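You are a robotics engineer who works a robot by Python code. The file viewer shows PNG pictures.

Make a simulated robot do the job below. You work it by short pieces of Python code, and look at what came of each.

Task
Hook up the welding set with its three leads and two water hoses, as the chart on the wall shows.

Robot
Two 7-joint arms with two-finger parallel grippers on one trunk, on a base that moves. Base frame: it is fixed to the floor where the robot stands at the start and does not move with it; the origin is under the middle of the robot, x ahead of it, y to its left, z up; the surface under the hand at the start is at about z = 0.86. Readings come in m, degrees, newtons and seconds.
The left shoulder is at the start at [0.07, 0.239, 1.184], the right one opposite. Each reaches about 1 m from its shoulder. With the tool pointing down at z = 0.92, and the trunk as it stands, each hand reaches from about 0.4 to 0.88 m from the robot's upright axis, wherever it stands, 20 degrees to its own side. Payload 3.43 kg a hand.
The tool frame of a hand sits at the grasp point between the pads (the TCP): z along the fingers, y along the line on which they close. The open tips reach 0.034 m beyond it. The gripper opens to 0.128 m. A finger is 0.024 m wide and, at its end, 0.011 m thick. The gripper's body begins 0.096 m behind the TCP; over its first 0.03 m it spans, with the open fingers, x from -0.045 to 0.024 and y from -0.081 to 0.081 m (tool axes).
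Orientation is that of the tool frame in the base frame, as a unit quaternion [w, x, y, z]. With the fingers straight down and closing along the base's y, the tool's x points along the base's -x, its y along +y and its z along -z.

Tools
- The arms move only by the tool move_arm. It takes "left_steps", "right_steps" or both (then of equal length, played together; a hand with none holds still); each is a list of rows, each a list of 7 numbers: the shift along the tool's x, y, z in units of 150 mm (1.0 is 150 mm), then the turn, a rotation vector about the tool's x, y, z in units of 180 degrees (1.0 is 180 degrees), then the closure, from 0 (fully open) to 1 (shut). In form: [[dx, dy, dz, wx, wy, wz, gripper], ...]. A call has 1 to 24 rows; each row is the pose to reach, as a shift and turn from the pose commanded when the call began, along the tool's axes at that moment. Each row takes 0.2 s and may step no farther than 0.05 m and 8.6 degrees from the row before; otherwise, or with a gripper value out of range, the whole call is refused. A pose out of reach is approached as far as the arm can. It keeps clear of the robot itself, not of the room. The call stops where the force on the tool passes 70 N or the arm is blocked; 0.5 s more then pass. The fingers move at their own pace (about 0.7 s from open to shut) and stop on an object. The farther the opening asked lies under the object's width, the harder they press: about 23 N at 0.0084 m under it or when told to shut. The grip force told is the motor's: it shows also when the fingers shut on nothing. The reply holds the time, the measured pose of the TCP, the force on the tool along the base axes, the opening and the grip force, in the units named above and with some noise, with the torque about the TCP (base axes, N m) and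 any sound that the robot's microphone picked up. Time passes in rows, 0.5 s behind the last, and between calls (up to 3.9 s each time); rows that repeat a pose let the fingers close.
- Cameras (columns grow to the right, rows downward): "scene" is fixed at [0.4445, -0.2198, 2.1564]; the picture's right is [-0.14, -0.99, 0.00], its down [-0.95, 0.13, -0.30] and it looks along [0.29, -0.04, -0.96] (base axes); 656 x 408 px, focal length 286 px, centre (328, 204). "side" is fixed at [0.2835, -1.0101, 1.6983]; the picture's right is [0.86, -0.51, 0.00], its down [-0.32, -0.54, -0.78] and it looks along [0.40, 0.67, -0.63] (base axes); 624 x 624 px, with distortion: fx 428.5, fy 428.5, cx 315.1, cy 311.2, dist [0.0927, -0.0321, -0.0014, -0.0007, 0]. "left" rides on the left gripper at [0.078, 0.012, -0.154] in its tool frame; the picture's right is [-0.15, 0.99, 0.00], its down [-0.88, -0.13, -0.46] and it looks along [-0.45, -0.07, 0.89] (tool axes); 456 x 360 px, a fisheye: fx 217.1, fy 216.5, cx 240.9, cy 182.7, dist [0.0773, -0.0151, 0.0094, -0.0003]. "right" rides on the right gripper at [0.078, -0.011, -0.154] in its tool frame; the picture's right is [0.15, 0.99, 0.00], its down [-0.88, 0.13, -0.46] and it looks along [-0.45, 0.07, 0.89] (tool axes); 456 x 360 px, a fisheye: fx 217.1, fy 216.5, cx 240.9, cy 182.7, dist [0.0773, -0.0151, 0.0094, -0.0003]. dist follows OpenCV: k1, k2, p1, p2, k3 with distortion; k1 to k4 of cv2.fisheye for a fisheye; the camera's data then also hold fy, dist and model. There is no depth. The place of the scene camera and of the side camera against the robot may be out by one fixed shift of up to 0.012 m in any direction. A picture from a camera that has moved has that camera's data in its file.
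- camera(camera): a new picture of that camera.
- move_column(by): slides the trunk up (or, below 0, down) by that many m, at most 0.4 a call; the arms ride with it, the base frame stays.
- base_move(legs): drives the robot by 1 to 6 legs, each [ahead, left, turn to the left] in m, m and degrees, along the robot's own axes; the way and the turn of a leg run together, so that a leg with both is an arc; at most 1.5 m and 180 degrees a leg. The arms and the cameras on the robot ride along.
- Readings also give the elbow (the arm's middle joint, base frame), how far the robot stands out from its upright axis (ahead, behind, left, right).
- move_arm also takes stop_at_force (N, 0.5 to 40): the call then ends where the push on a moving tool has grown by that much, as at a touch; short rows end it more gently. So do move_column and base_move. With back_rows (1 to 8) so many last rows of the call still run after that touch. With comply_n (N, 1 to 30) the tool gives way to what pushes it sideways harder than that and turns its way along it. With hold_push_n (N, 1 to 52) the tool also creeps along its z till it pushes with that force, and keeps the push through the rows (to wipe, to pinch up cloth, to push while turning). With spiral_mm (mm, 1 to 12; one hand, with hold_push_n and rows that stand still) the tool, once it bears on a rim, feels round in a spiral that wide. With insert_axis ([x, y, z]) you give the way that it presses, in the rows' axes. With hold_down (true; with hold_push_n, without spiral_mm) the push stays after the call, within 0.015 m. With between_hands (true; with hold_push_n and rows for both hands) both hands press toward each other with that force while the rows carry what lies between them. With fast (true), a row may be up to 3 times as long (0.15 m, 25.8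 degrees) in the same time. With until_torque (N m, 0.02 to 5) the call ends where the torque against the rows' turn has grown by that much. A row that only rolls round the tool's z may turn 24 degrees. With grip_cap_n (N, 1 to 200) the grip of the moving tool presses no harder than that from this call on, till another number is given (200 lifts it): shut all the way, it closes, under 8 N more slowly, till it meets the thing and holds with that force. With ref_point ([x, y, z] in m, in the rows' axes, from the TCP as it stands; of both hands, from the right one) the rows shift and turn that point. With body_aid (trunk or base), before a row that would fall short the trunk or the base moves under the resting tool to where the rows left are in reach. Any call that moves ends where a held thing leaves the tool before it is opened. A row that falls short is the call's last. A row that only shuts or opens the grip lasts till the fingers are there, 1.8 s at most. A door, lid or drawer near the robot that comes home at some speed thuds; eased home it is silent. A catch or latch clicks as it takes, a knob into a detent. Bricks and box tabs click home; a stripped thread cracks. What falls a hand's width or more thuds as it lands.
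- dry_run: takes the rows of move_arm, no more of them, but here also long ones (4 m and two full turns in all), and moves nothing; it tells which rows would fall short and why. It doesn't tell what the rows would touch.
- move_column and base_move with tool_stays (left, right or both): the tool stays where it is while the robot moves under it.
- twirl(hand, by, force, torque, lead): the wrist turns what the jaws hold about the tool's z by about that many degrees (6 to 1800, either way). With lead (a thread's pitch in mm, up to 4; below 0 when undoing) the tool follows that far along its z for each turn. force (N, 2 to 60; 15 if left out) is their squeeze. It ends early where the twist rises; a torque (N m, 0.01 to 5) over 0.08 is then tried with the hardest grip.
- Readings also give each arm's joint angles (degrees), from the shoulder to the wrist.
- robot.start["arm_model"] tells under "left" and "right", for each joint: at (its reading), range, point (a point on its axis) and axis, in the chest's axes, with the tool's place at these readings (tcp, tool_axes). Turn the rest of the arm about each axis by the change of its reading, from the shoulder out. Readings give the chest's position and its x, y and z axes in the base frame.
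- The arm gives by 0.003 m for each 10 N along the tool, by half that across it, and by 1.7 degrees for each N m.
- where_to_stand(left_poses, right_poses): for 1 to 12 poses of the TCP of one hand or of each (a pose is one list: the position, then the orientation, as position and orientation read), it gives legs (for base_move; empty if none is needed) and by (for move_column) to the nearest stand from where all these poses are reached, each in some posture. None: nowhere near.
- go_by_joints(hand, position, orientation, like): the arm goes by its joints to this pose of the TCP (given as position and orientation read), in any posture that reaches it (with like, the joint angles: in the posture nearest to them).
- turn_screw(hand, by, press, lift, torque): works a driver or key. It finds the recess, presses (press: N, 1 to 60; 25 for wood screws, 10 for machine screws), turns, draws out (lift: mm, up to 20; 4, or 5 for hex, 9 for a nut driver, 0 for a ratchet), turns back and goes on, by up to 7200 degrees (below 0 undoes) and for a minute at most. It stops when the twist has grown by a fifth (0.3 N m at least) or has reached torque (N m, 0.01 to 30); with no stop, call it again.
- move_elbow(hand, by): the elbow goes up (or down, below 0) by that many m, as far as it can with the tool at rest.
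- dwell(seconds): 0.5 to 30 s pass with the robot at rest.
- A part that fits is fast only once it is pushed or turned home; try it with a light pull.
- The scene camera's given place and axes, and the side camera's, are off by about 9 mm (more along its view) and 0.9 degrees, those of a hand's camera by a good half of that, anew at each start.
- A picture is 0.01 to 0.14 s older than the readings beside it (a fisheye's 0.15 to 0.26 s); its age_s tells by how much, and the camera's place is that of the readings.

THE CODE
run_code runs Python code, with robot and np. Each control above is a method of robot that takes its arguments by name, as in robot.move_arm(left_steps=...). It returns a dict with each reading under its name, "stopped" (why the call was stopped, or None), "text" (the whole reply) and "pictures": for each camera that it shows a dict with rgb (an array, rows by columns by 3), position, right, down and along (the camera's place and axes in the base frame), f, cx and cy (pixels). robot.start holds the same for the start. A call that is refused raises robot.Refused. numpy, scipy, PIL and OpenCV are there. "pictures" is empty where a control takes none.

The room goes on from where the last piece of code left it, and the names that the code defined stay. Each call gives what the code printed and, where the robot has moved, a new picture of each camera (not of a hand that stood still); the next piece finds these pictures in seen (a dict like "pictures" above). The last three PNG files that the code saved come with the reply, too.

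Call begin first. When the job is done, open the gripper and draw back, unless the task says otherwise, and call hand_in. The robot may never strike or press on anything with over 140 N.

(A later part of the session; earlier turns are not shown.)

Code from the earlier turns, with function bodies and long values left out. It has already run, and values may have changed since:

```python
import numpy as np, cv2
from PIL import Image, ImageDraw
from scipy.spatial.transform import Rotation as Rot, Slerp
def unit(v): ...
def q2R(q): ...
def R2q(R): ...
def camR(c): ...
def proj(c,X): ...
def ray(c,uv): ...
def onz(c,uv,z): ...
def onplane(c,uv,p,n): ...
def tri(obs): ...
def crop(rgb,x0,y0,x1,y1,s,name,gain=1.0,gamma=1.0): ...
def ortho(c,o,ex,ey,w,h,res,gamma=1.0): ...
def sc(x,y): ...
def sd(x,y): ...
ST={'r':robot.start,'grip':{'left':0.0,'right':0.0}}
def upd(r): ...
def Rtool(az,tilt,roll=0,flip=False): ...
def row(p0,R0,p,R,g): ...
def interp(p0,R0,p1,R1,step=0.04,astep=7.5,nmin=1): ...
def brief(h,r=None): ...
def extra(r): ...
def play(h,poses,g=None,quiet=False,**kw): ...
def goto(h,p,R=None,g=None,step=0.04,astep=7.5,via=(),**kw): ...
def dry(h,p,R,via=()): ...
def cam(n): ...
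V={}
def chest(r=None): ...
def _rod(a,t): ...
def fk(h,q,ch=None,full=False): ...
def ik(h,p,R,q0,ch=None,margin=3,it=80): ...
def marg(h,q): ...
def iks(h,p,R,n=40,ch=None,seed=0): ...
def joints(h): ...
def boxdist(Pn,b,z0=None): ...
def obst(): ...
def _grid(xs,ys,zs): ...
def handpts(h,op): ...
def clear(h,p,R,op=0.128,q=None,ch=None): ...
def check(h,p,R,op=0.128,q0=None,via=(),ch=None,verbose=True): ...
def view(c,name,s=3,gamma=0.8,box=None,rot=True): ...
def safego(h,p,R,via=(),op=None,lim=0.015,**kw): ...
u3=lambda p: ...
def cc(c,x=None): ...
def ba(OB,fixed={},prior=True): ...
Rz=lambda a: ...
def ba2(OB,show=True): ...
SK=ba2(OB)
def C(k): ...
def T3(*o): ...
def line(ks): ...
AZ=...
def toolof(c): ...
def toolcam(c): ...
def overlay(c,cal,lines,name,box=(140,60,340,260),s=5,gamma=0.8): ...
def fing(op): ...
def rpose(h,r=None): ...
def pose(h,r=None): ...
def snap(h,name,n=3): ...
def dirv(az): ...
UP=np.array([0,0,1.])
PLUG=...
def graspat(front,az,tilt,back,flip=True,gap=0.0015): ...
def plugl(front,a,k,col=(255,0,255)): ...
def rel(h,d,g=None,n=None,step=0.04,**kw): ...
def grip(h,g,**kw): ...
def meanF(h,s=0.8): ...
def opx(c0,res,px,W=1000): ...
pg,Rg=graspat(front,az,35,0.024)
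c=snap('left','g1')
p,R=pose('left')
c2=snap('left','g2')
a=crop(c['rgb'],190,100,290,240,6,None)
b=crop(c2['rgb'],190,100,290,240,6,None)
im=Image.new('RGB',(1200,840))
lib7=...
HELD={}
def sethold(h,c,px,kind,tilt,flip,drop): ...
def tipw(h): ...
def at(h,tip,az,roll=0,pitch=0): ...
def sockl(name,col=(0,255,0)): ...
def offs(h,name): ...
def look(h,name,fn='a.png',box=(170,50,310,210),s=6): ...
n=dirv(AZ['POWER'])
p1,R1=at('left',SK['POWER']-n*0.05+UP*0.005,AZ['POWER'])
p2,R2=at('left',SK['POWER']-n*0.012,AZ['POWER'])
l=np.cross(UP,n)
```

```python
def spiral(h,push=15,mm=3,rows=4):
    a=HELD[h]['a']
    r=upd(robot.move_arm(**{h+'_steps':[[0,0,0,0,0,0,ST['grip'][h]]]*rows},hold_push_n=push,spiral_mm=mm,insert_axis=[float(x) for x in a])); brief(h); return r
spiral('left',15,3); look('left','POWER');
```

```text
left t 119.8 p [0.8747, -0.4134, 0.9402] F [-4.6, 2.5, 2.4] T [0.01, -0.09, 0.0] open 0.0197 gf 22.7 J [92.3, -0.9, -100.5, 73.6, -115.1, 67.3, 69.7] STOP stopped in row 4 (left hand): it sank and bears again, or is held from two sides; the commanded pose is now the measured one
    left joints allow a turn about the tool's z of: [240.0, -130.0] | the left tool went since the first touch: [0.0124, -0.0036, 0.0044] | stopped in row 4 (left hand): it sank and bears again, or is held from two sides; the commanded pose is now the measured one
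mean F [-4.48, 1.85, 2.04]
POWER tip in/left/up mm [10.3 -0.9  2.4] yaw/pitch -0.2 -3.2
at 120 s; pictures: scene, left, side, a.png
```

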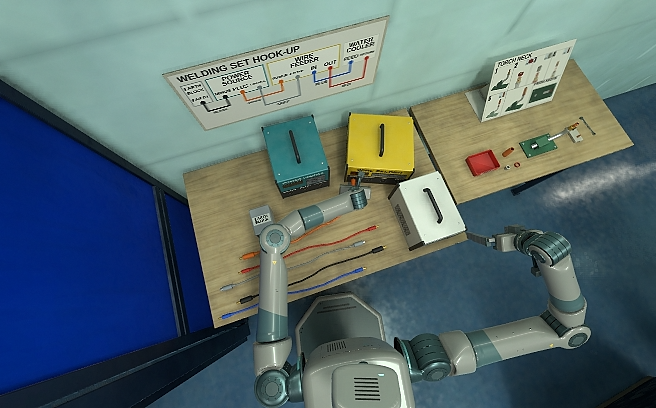

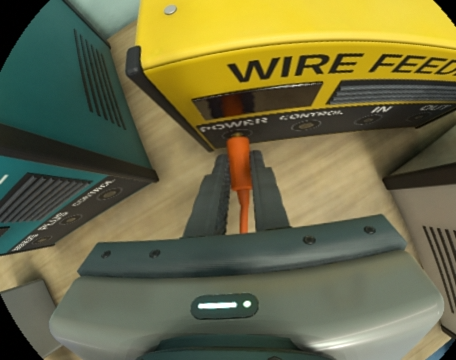

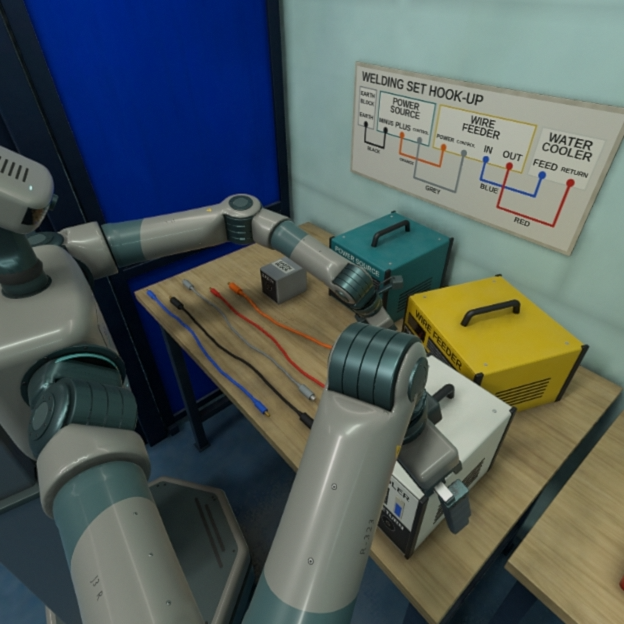

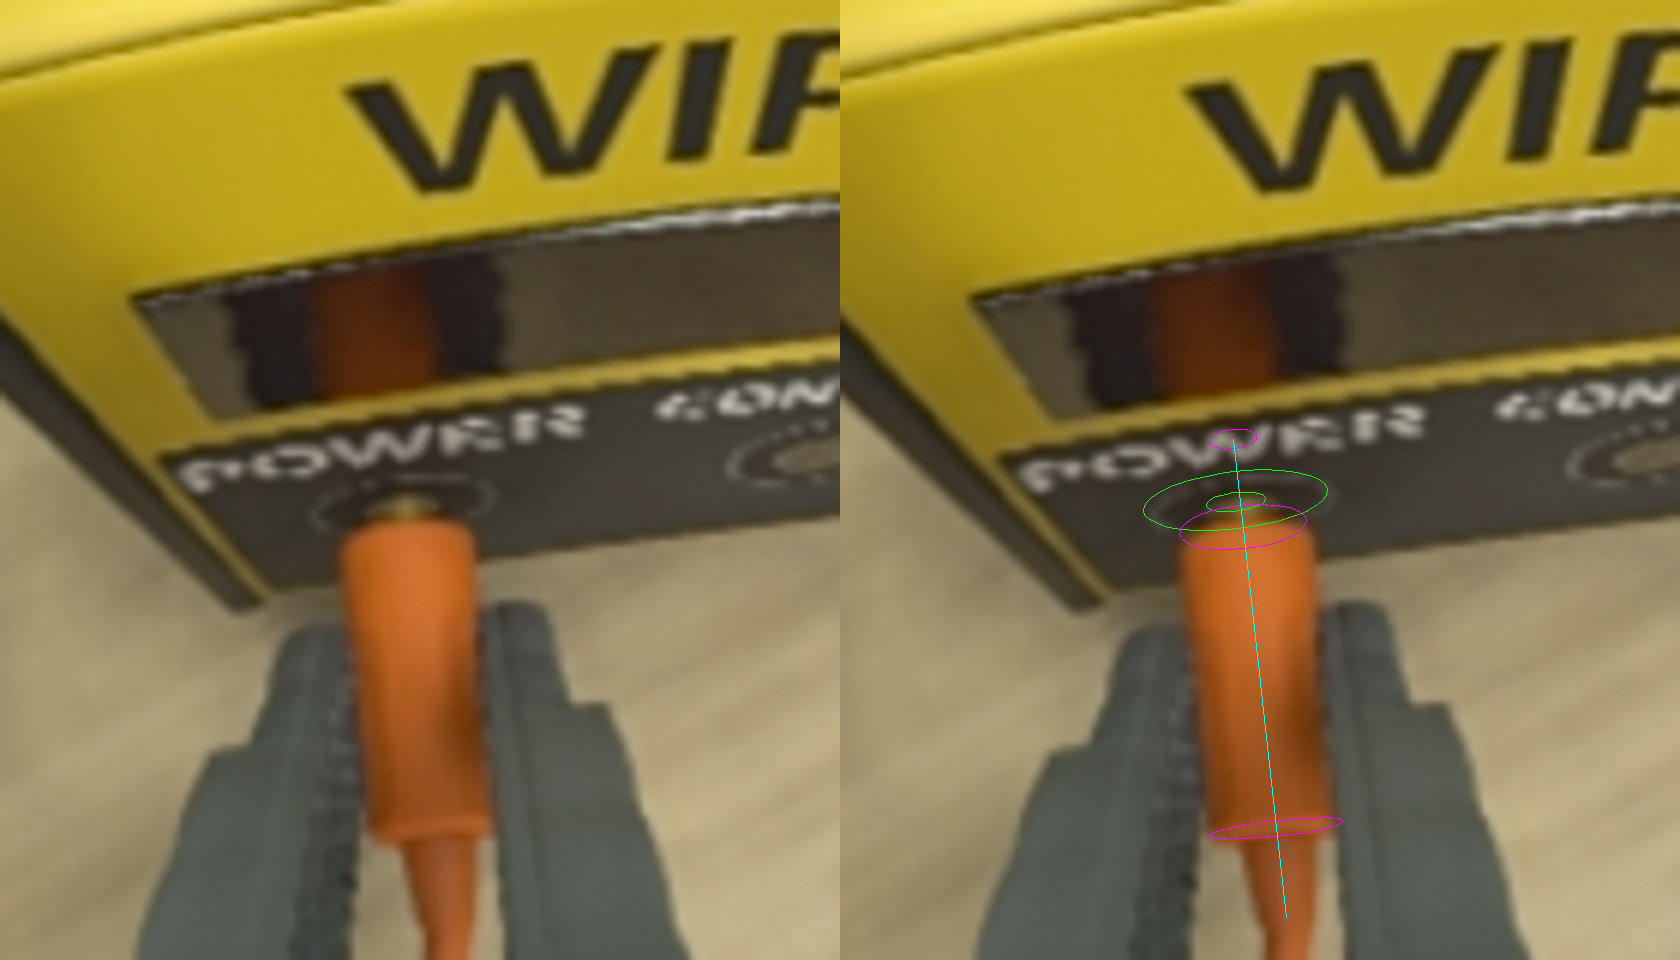

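```python
r=rel('left',n*0.010+UP*0.0005,n=20,stop_at_force=20); look('left','POWER');
```

```text
left t 124.5 p [0.8765, -0.4133, 0.9404] F [-22.5, 8.1, 1.6] T [0.14, 0.35, 0.11] open 0.0197 gf 23.0 J [92.1, -1.7, -100.1, 71.1, -113.4, 67.6, 67.5]  
    left joints allow a turn about the tool's z of: [240.0, -130.0]
mean F [-22.27, 7.6, 2.36]
POWER tip in/left/up mm [12.3  0.   0.9] yaw/pitch -0.0 -4.4
at 125 s; pictures: scene, side, a.png
```

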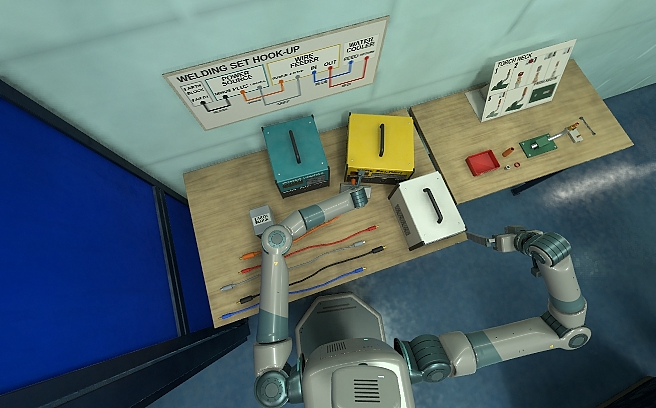

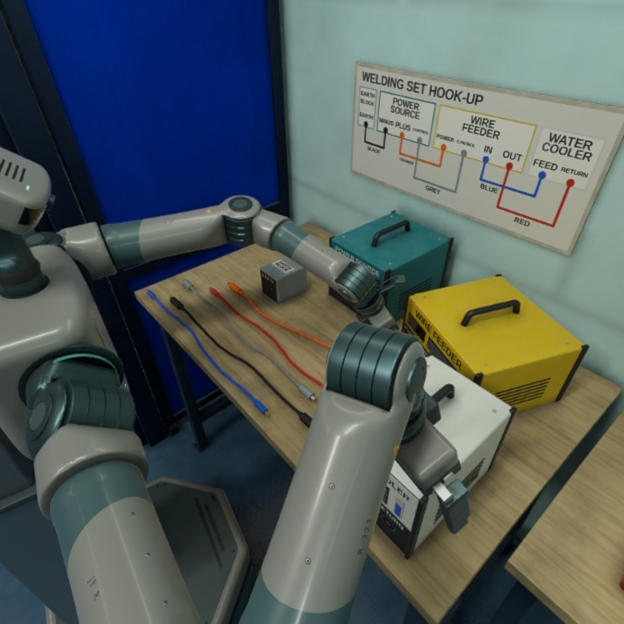

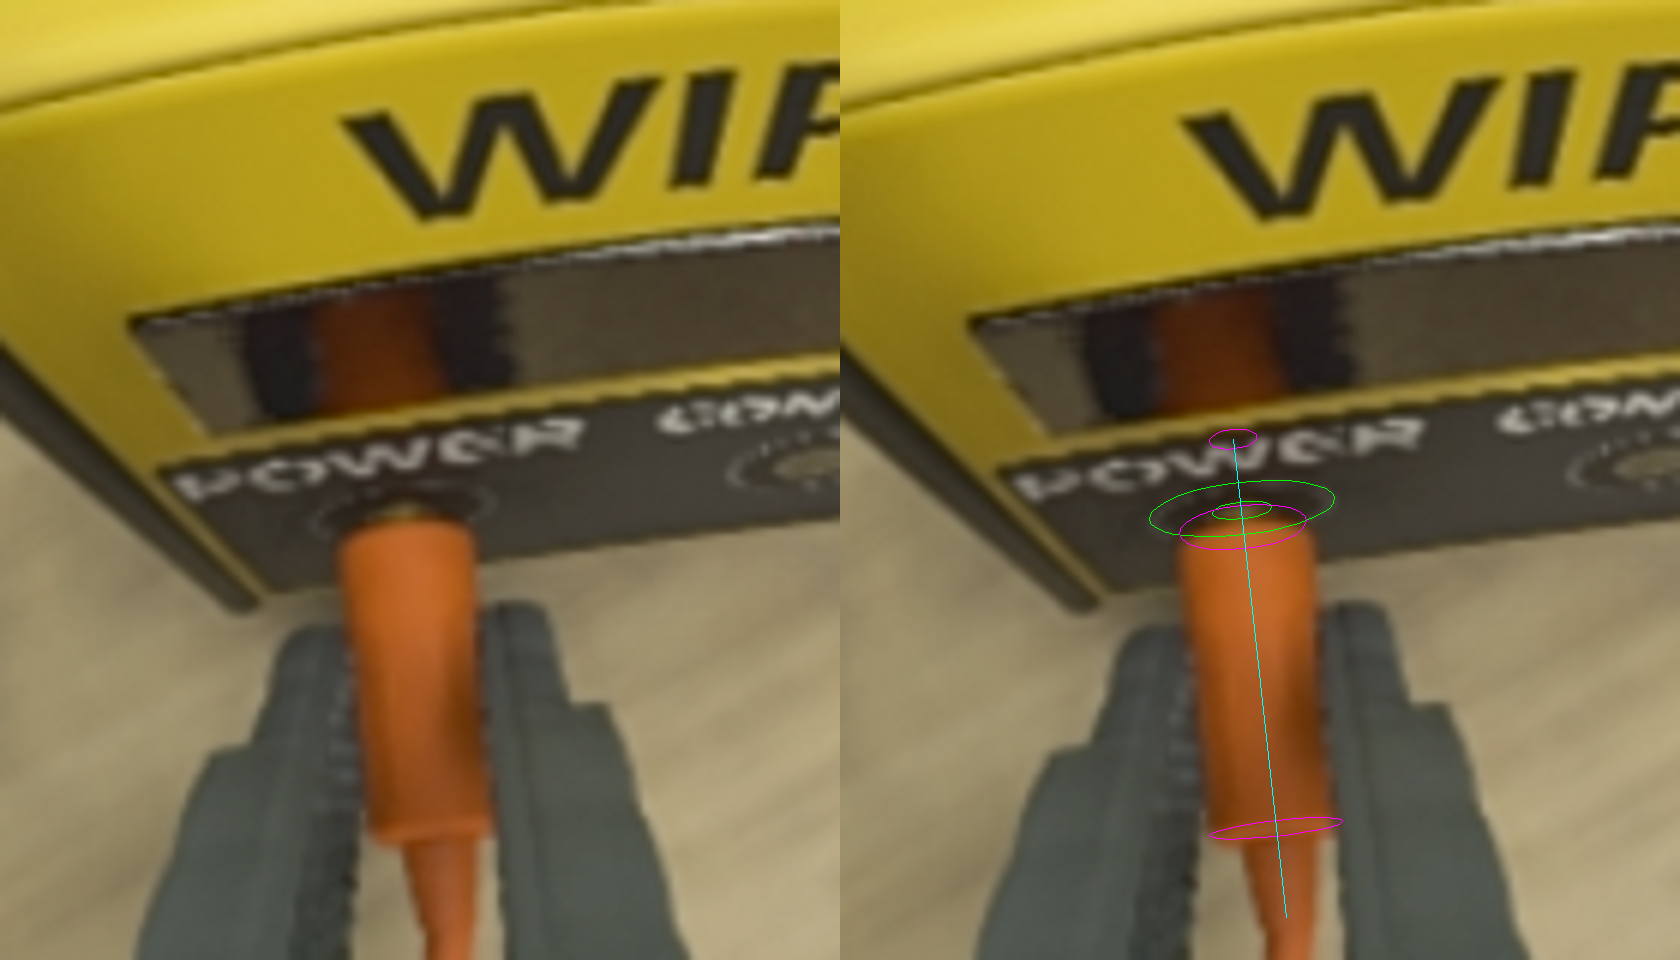

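```python
def ft(h,name,s=1.0,F0=(0,0.3,-0.8)):
    r=upd(robot.dwell(seconds=s)); n=dirv(AZ[name]); l=np.cross(UP,n); B=np.array([n,l,UP])
    F=np.array(r[h+'_mean force'])-F0; Tq=np.mean([r[h+'_wrist_torque']]+[upd(robot.dwell(seconds=0.5))[h+'_wrist_torque'] for i in range(2)],0)
    p,R=pose(h); M=Tq-np.cross(SK[name]-p,F)
    print('F in/left/up',(B@F).round(1),'M at mouth',(B@M).round(3),end=' '); return B@F,B@M,offs(h,name)
def turn_about(h,c,rv,d=(0,0,0),n=4,**kw):
    p,R=pose(h); out=[]
    for i in range(1,n+1):
        Q=Rot.from_rotvec(np.radians(rv)*i/n).as_matrix(); out.append((c+Q@(p-c)+np.array(d)*i/n,Q@R))
    return play(h,out,**kw)
rel('left',-n*0.007,n=4,quiet=True); ft('left','POWER')
turn_about('left',SK['POWER']+n*0.005,-l*1.7,quiet=True); ft('left','POWER')
turn_about('left',SK['POWER']+n*0.005,-l*1.7,quiet=True); ft('left','POWER');
```

```text
F in/left/up [-6.5  0.8 -0.4] M at mouth [ 0.027 -0.111 -0.013] POWER tip in/left/up mm [12.3 -0.3  0.7] yaw/pitch -0.1 -3.7
F in/left/up [-6.6  1.4  1.1] M at mouth [-0.016  0.008 -0.06 ] POWER tip in/left/up mm [11.7 -0.7  0.8] yaw/pitch 0.1 -2.1
F in/left/up [-5.8 -0.1  1.3] M at mouth [ 0.043  0.064 -0.033] POWER tip in/left/up mm [12.4 -0.2  0.2] yaw/pitch -0.2 -0.2
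at 135 s; pictures: scene, left, side
```

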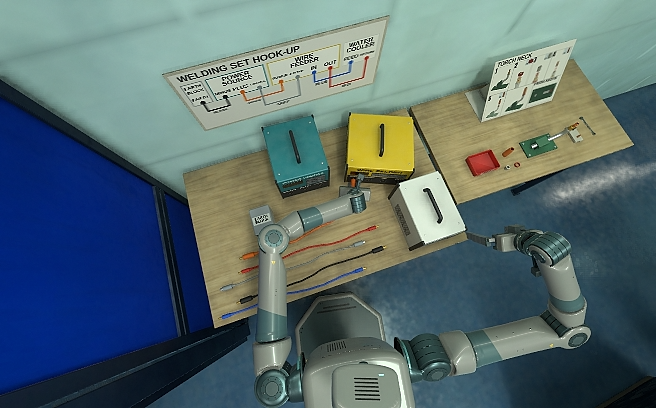

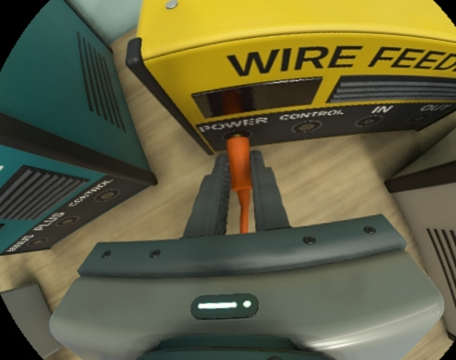

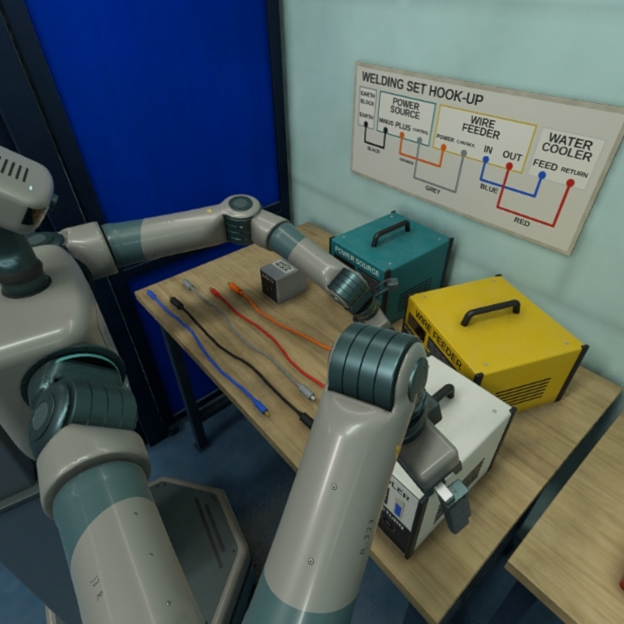

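```python
for i in range(6):
    r=rel('left',n*0.002,n=2,quiet=True); ex=extra(r)
    if 'click' in ex or 'sound' in ex: print(ex)
    F,M,o=ft('left','POWER',0.6)
    if F[0]<-32: break
look('left','POWER');
```

```text
F in/left/up [-10.8   2.    2.2] M at mouth [ 0.023  0.002 -0.031] POWER tip in/left/up mm [11.4  0.   0.4] yaw/pitch 0.0 -0.4
F in/left/up [-16.    2.7   2.6] M at mouth [ 0.012 -0.024 -0.005] POWER tip in/left/up mm [12.4 -0.2  1.5] yaw/pitch 0.0 -0.5
F in/left/up [-15.7   2.6   2.8] M at mouth [ 0.015  0.021 -0.027] POWER tip in/left/up mm [15.6 -1.6 -0.3] yaw/pitch 0.1 -0.5
F in/left/up [-15.6   2.7   2.4] M at mouth [ 0.009  0.029 -0.011] POWER tip in/left/up mm [16.4  0.4  0.5] yaw/pitch 0.1 -0.5
F in/left/up [-18.1   4.1   1.5] M at mouth [0.001 0.047 0.041] POWER tip in/left/up mm [16.7  1.4  0.4] yaw/pitch 0.2 -1.0
F in/left/up [-22.4   4.2   1.9] M at mouth [ 0.018  0.097 -0.   ] POWER tip in/left/up mm [16.2 -0.7 -0.3] yaw/pitch 0.3 -1.3
mean F [-21.49, 9.04, 0.8]
POWER tip in/left/up mm [16.2 -0.7 -0.3] yaw/pitch 0.3 -1.3
at 149 s; pictures: scene, left, side, a.png
```

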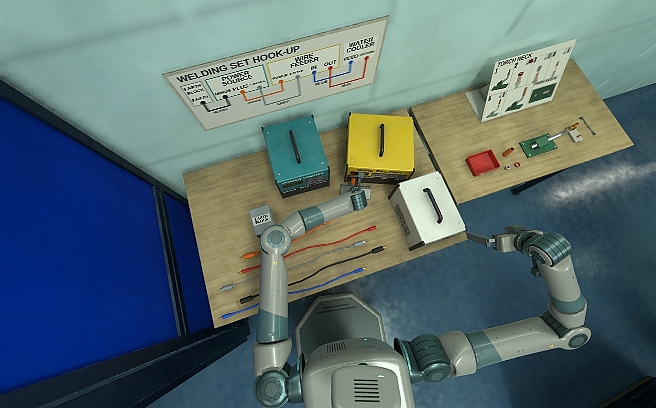

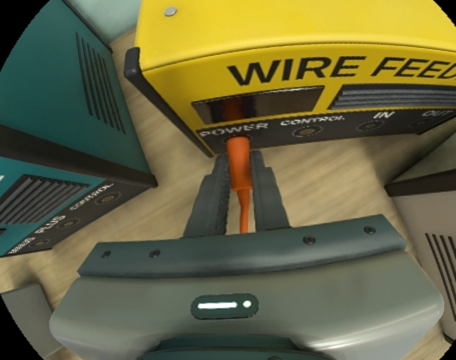

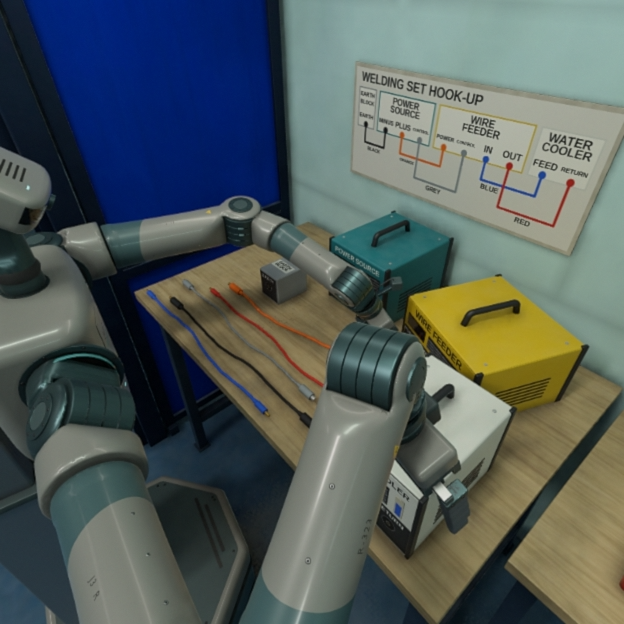

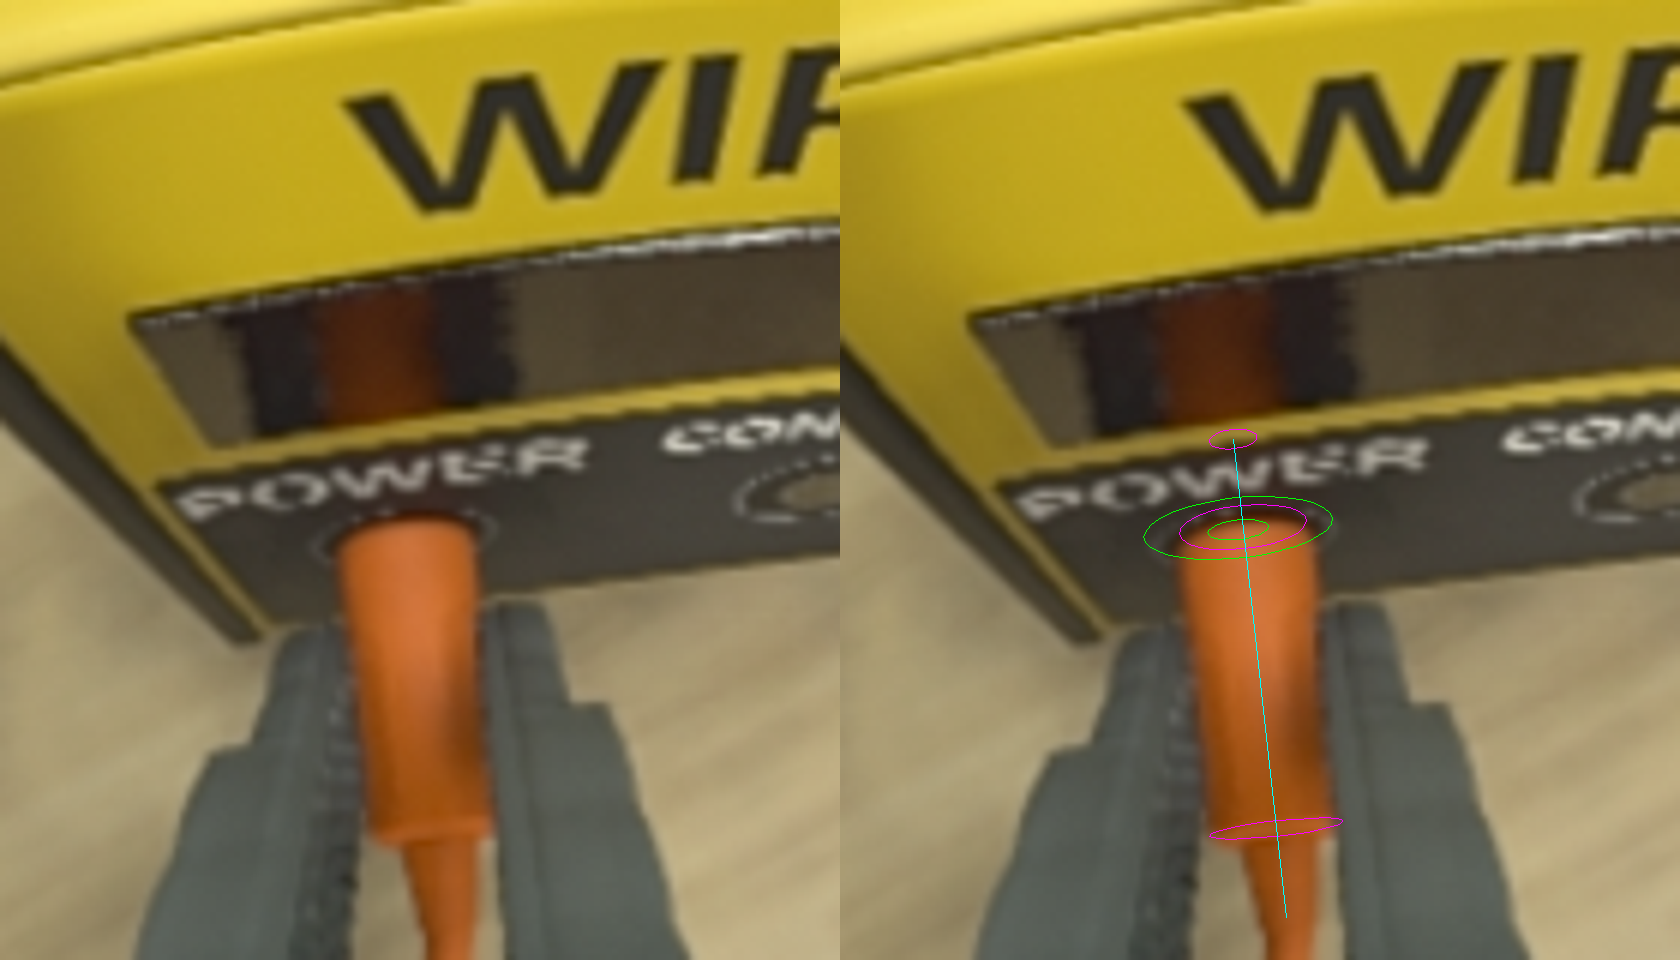

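```python
r=rel('left',n*0.003-UP*0.0003,n=3,quiet=True); print(r['text']); ft('left','POWER',0.6)
r=rel('left',-n*0.012,n=6,quiet=True); print(extra(r)); ft('left','POWER',0.6)
r=rel('left',-n*0.003,n=3,quiet=True); print(extra(r)); ft('left','POWER',0.6)
look('left','POWER');
```

```text
time: 149.7
left_position: [0.8804, -0.415, 0.9374]
left_orientation: [0.027, 0.952, -0.103, 0.286]
left_contact_force: [-29.5, 9.3, 1.8]
left_wrist_torque: [0.24, 0.7, 0.19]
left_opening: 0.0194
left_finger_force: 23.1
left_joint angles: [91.6, -1.4, -100.8, 72.4, -117.1, 66.3, 70.3]
left_elbow: [0.6262, -0.0766, 1.1914]
right_position: [0.5451, -0.8205, 1.1994]
right_orientation: [0.173, -0.001, 0.985, 0.001]
right_contact_force: [0.0, -0.1, -0.9]
right_wrist_torque: [-0.02, 0.03, -0.01]
right_opening: 0.128
right_finger_force: 0.1
right_joint angles: [134.6, 88.7, -92.9, 115.6, 100.2, -109.3, 28.4]
right_elbow: [0.2296, -0.9443, 1.2113]
left joints allow a turn about the tool's z of: [250.0, -130.0]
trunk travel left (down, up): [-0.665, 0.275]
robot x, y, heading: [0.1297, -0.2773, -0.3]
stands out: [0.783, 0.299, 0.299, 0.739]
chest position: [0.1296, -0.2758, 1.1834]
chest axes: [[1.0, 0.0008, 0.0003], [-0.0008, 1.0, 0.0011], [-0.0003, -0.0011, 1.0]]
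F in/left/up [-30.5   3.5   1.9] M at mouth [-0.002  0.062  0.069] POWER tip in/left/up mm [15.8  0.1  0.8] yaw/pitch 0.2 -1.7
left joints allow a turn about the tool's z of: [250.0, -130.0]
F in/left/up [-2.4 -0.2  1.4] M at mouth [-0.025  0.191  0.009] POWER tip in/left/up mm [15.7  0.4  1.2] yaw/pitch -0.2 -0.3
left joints allow a turn about the tool's z of: [250.0, -130.0]
F in/left/up [ 3.7 -0.3 -0.8] M at mouth [-0.017  0.189 -0.008] POWER tip in/left/up mm [15.9  0.3  0.7] yaw/pitch -0.1 -0.0
mean F [4.08, -1.09, -1.98]
POWER tip in/left/up mm [15.9  0.4  0.7] yaw/pitch -0.1 -0.0
at 158 s; pictures: scene, side, a.png
```

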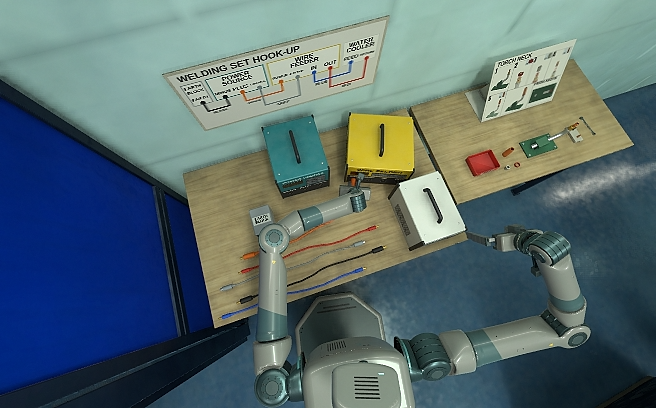

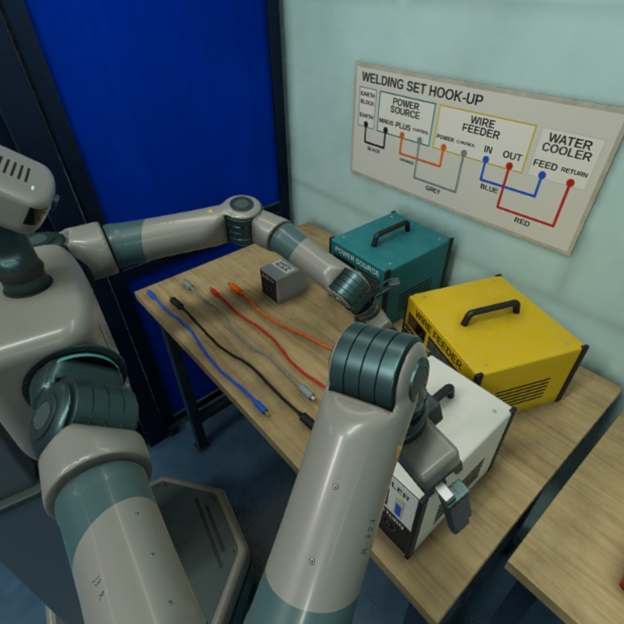

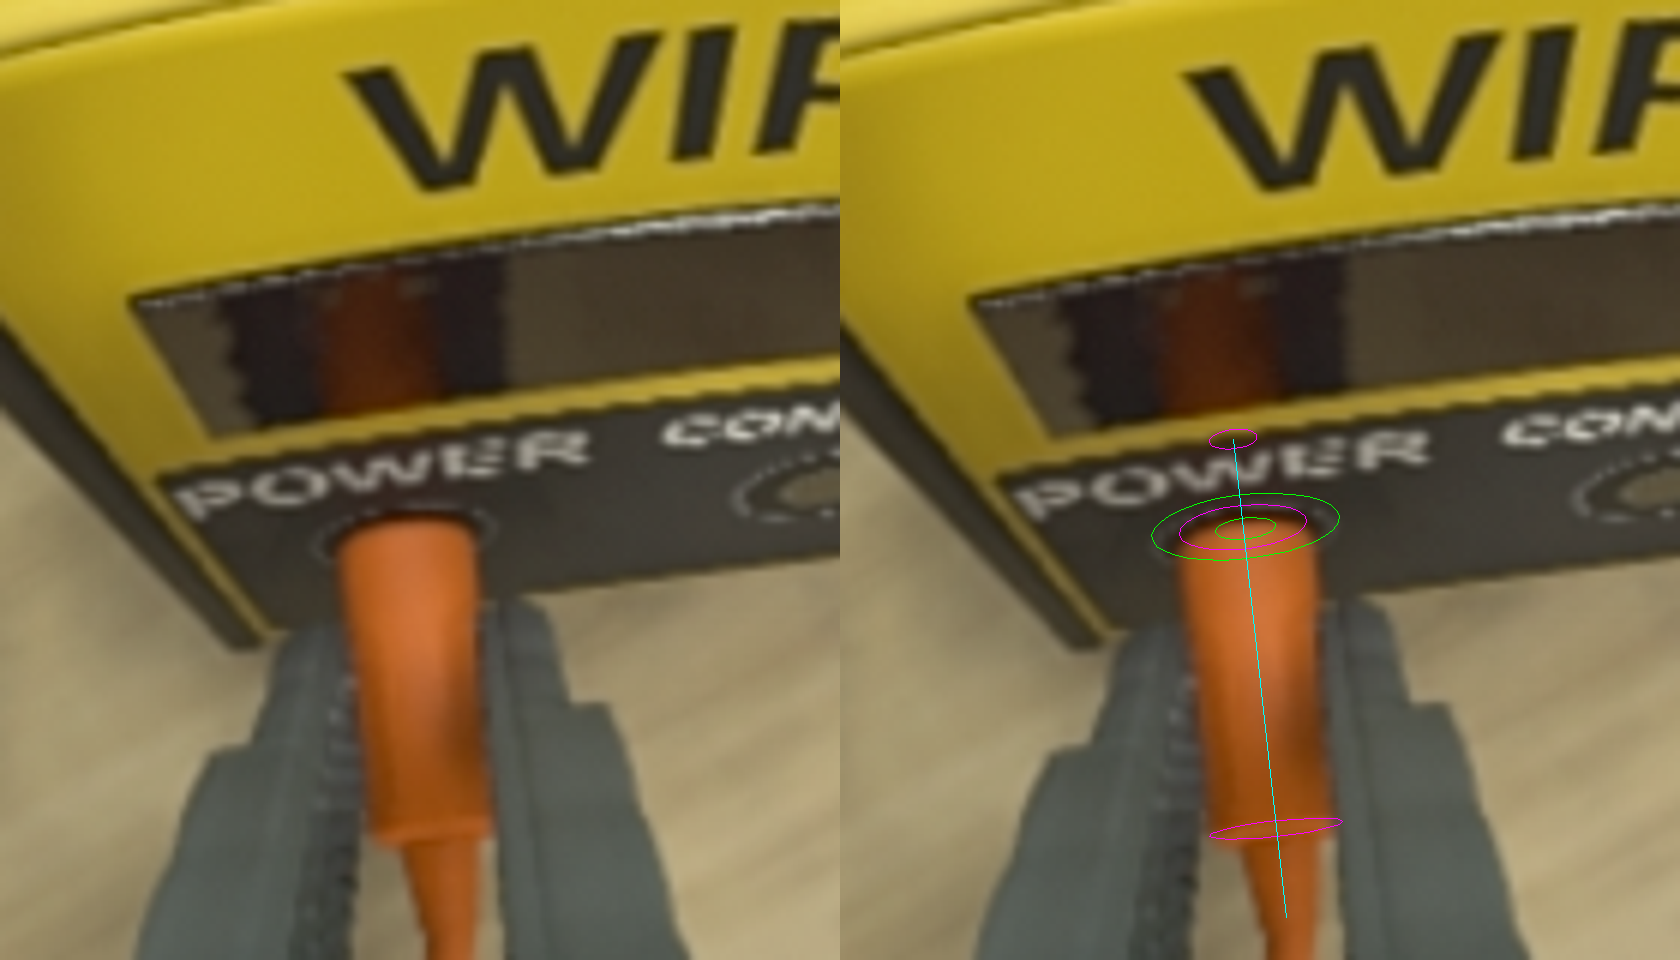

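```python
rel('left',-n*0.0015,n=2,quiet=True); ft('left','POWER',0.6)
rel('left',n*0.011,n=6,quiet=True); ft('left','POWER',0.6)
rel('left',-n*0.007,n=4,quiet=True); ft('left','POWER',0.6)
grip('left',0.70,quiet=True)
rel('left',UP*0.05-n*0.02,step=0.015); c=snap('left','POWERdone'); view(c,'a.png',s=6,box=(170,50,310,210))
```

```text
F in/left/up [ 6.6 -0.2 -1.4] M at mouth [ 0.002  0.182 -0.021] POWER tip in/left/up mm [17.5 -1.   0.9] yaw/pitch -0.1 0.1
F in/left/up [-18.4   3.5   1.8] M at mouth [0.009 0.046 0.006] POWER tip in/left/up mm [16.7 -0.1  0.4] yaw/pitch 0.2 -0.9
F in/left/up [-0.7  0.2  1. ] M at mouth [-0.023  0.131  0.003] POWER tip in/left/up mm [16.5  0.4 -0.6] yaw/pitch -0.1 0.2
left t 167.5 p [0.8614, -0.4108, 0.9851] F [0.2, 0.3, -0.3] T [0.01, 0.01, 0.0] open 0.0383 gf 0.1 J [96.4, 1.3, -99.6, 80.9, -116.4, 69.6, 74.6]  
    left joints allow a turn about the tool's z of: [250.0, -130.0]
at 168 s; pictures: scene, left, side, a.png
```

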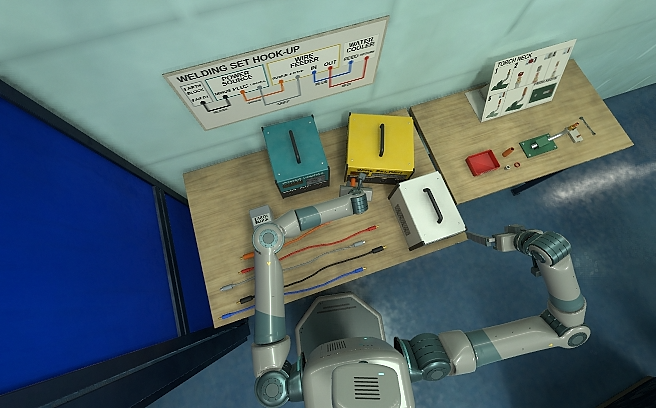

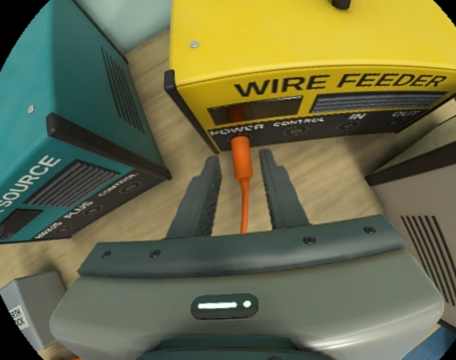

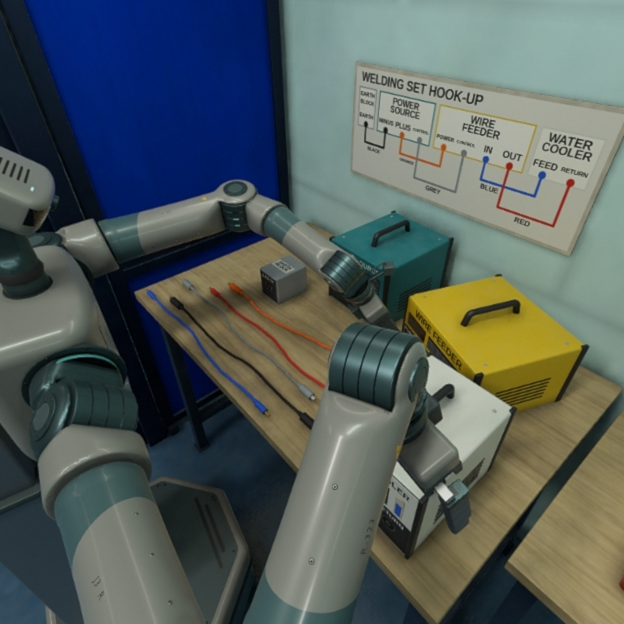

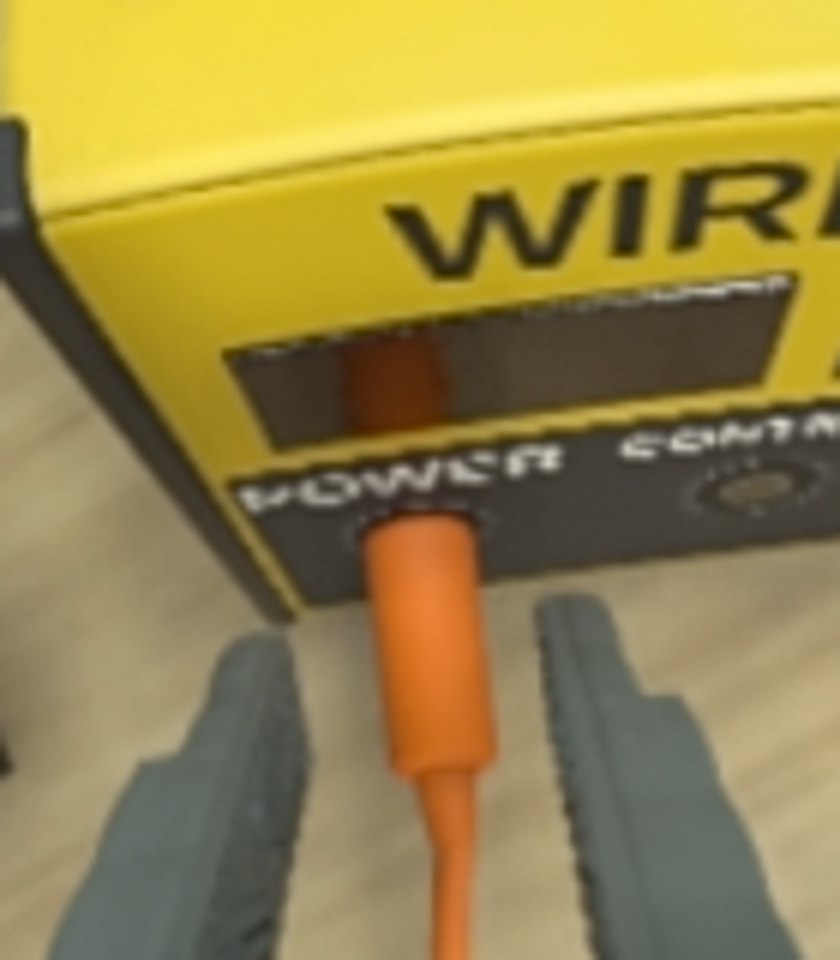

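```python
nc=dirv(-79.5); cp=np.array([0.8227,-0.578,0.91])-0.035*dirv(10.5)
Rp=Rtool(-79.5,50,flip=True); lead=0.034*np.sin(np.radians(50))+0.012*np.cos(np.radians(50))
pc=cp-nc*lead+UP*0.0127
grip('left',1.0,quiet=True)
safego('left',pc-nc*0.02,Rp,via=[([0.78,-0.45,1.0],Rtool(-50,45,flip=True))],op=0.0,lim=0.01,step=0.025)
c0=snap('left','push0')
r=rel('left',nc*0.03,n=15,stop_at_force=4); p0=pose('left')[0]; print(p0-pc)
```

```text
ok [  86.    3. -101.   77.  -84.   29.  -10.] {'fing': ('wc', 0.019), 'body': ('wf', 0.063), 'cam': ('wc', 0.108), 'wrist': ('wf', 0.114), 'fore': ('ps', 0.119), 'upper': ('eb', 0.136)}
left t 171.8 p [0.7773, -0.531, 0.922] F [0.3, 0.2, 0.1] T [0.0, 0.0, -0.05] open 0.0002 gf 16.0 J [85.3, 3.6, -100.7, 78.4, -86.1, 28.4, -8.2]  
    left joints allow a turn about the tool's z of: [160.0, -290.0]
left t 175.6 p [0.7826, -0.552, 0.9226] F [-0.8, 0.3, 0.6] T [0.03, 0.0, -0.02] open 0.0002 gf 16.1 J [84.6, 0.6, -99.6, 74.2, -84.7, 29.5, -10.4] STOP stopped in row 14 (left hand): the force on the tool changed by as much as was asked; the commanded pose now lies on the row's line, as far along as the tool got
    left joints allow a turn about the tool's z of: [160.0, -290.0] | stopped in row 14 (left hand): the force on the tool changed by as much as was asked; the commanded pose now lies on the row's line, as far along as the tool got
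[ 0.0008  0.0002 -0.0018]
at 176 s; pictures: scene, left, side
```

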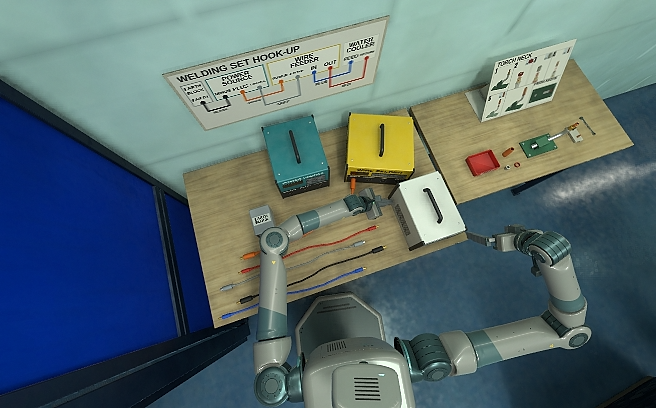

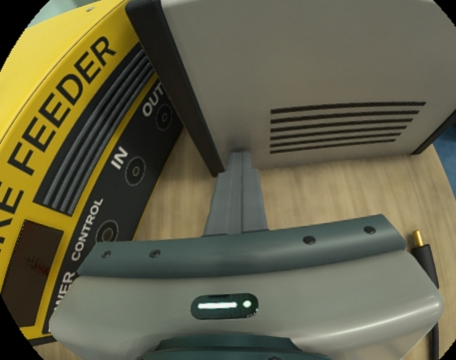

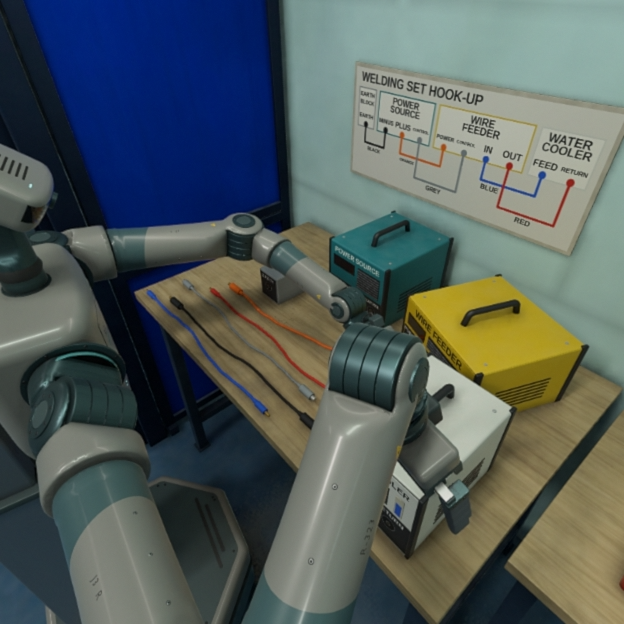

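```python
for i in range(6):
    r=rel('left',nc*0.003,n=3,quiet=True); F=meanF('left',0.5); d=(pose('left')[0]-p0)@nc
    print(round(F@nc,1),F,round(d*1e3,1))
    if -F@nc>33 or d>0.006: break
c1=snap('left','push1')
```

```text
-5.4 [-1.64  5.14 -0.63] 2.1
-15.6 [-6.51 14.67  2.72] 2.1
-20.4 [-7.26 19.36  2.89] 2.5
-22.6 [-4.24 22.2   4.06] 5.5
-22.5 [-5.15 21.89  2.88] 6.8
at 184 s; pictures: scene, left, side
```

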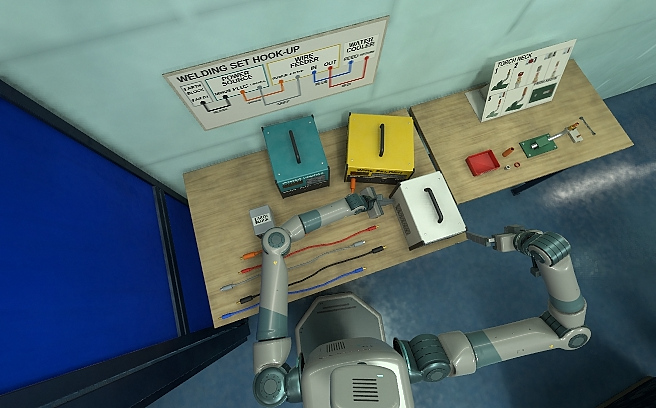

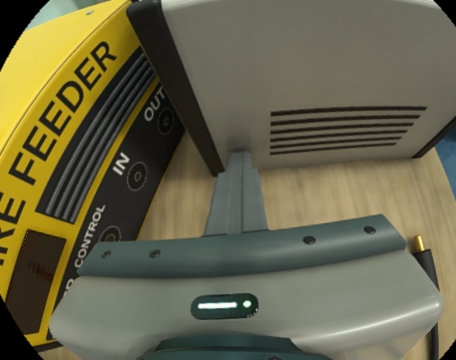

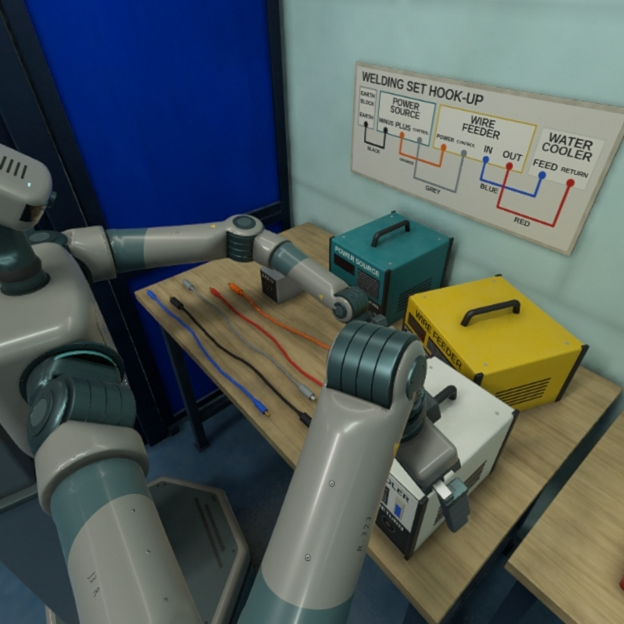

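```python
r=rel('left',nc*0.018,n=12,stop_at_force=15)
rel('left',-nc*0.03,n=4,quiet=True)
c=snap('left','push2'); view(c,'a.png'); view(V['push0'],'b.png')
```

```text
left t 185.3 p [0.7882, -0.5632, 0.9249] F [0.3, 3.6, 1.0] T [0.04, 0.01, 0.03] open 0.0002 gf 16.1 J [84.5, -1.0, -98.8, 71.5, -83.6, 30.8, -11.7] STOP stopped in row 6 (left hand): the force on the tool changed by as much as was asked; the commanded pose now lies on the row's line, as far along as the tool got
    left joints allow a turn about the tool's z of: [160.0, -280.0] | stopped in row 6 (left hand): the force on the tool changed by as much as was asked; the commanded pose now lies on the row's line, as far along as the tool got
at 187 s; pictures: scene, left, side, a.png, b.png
```

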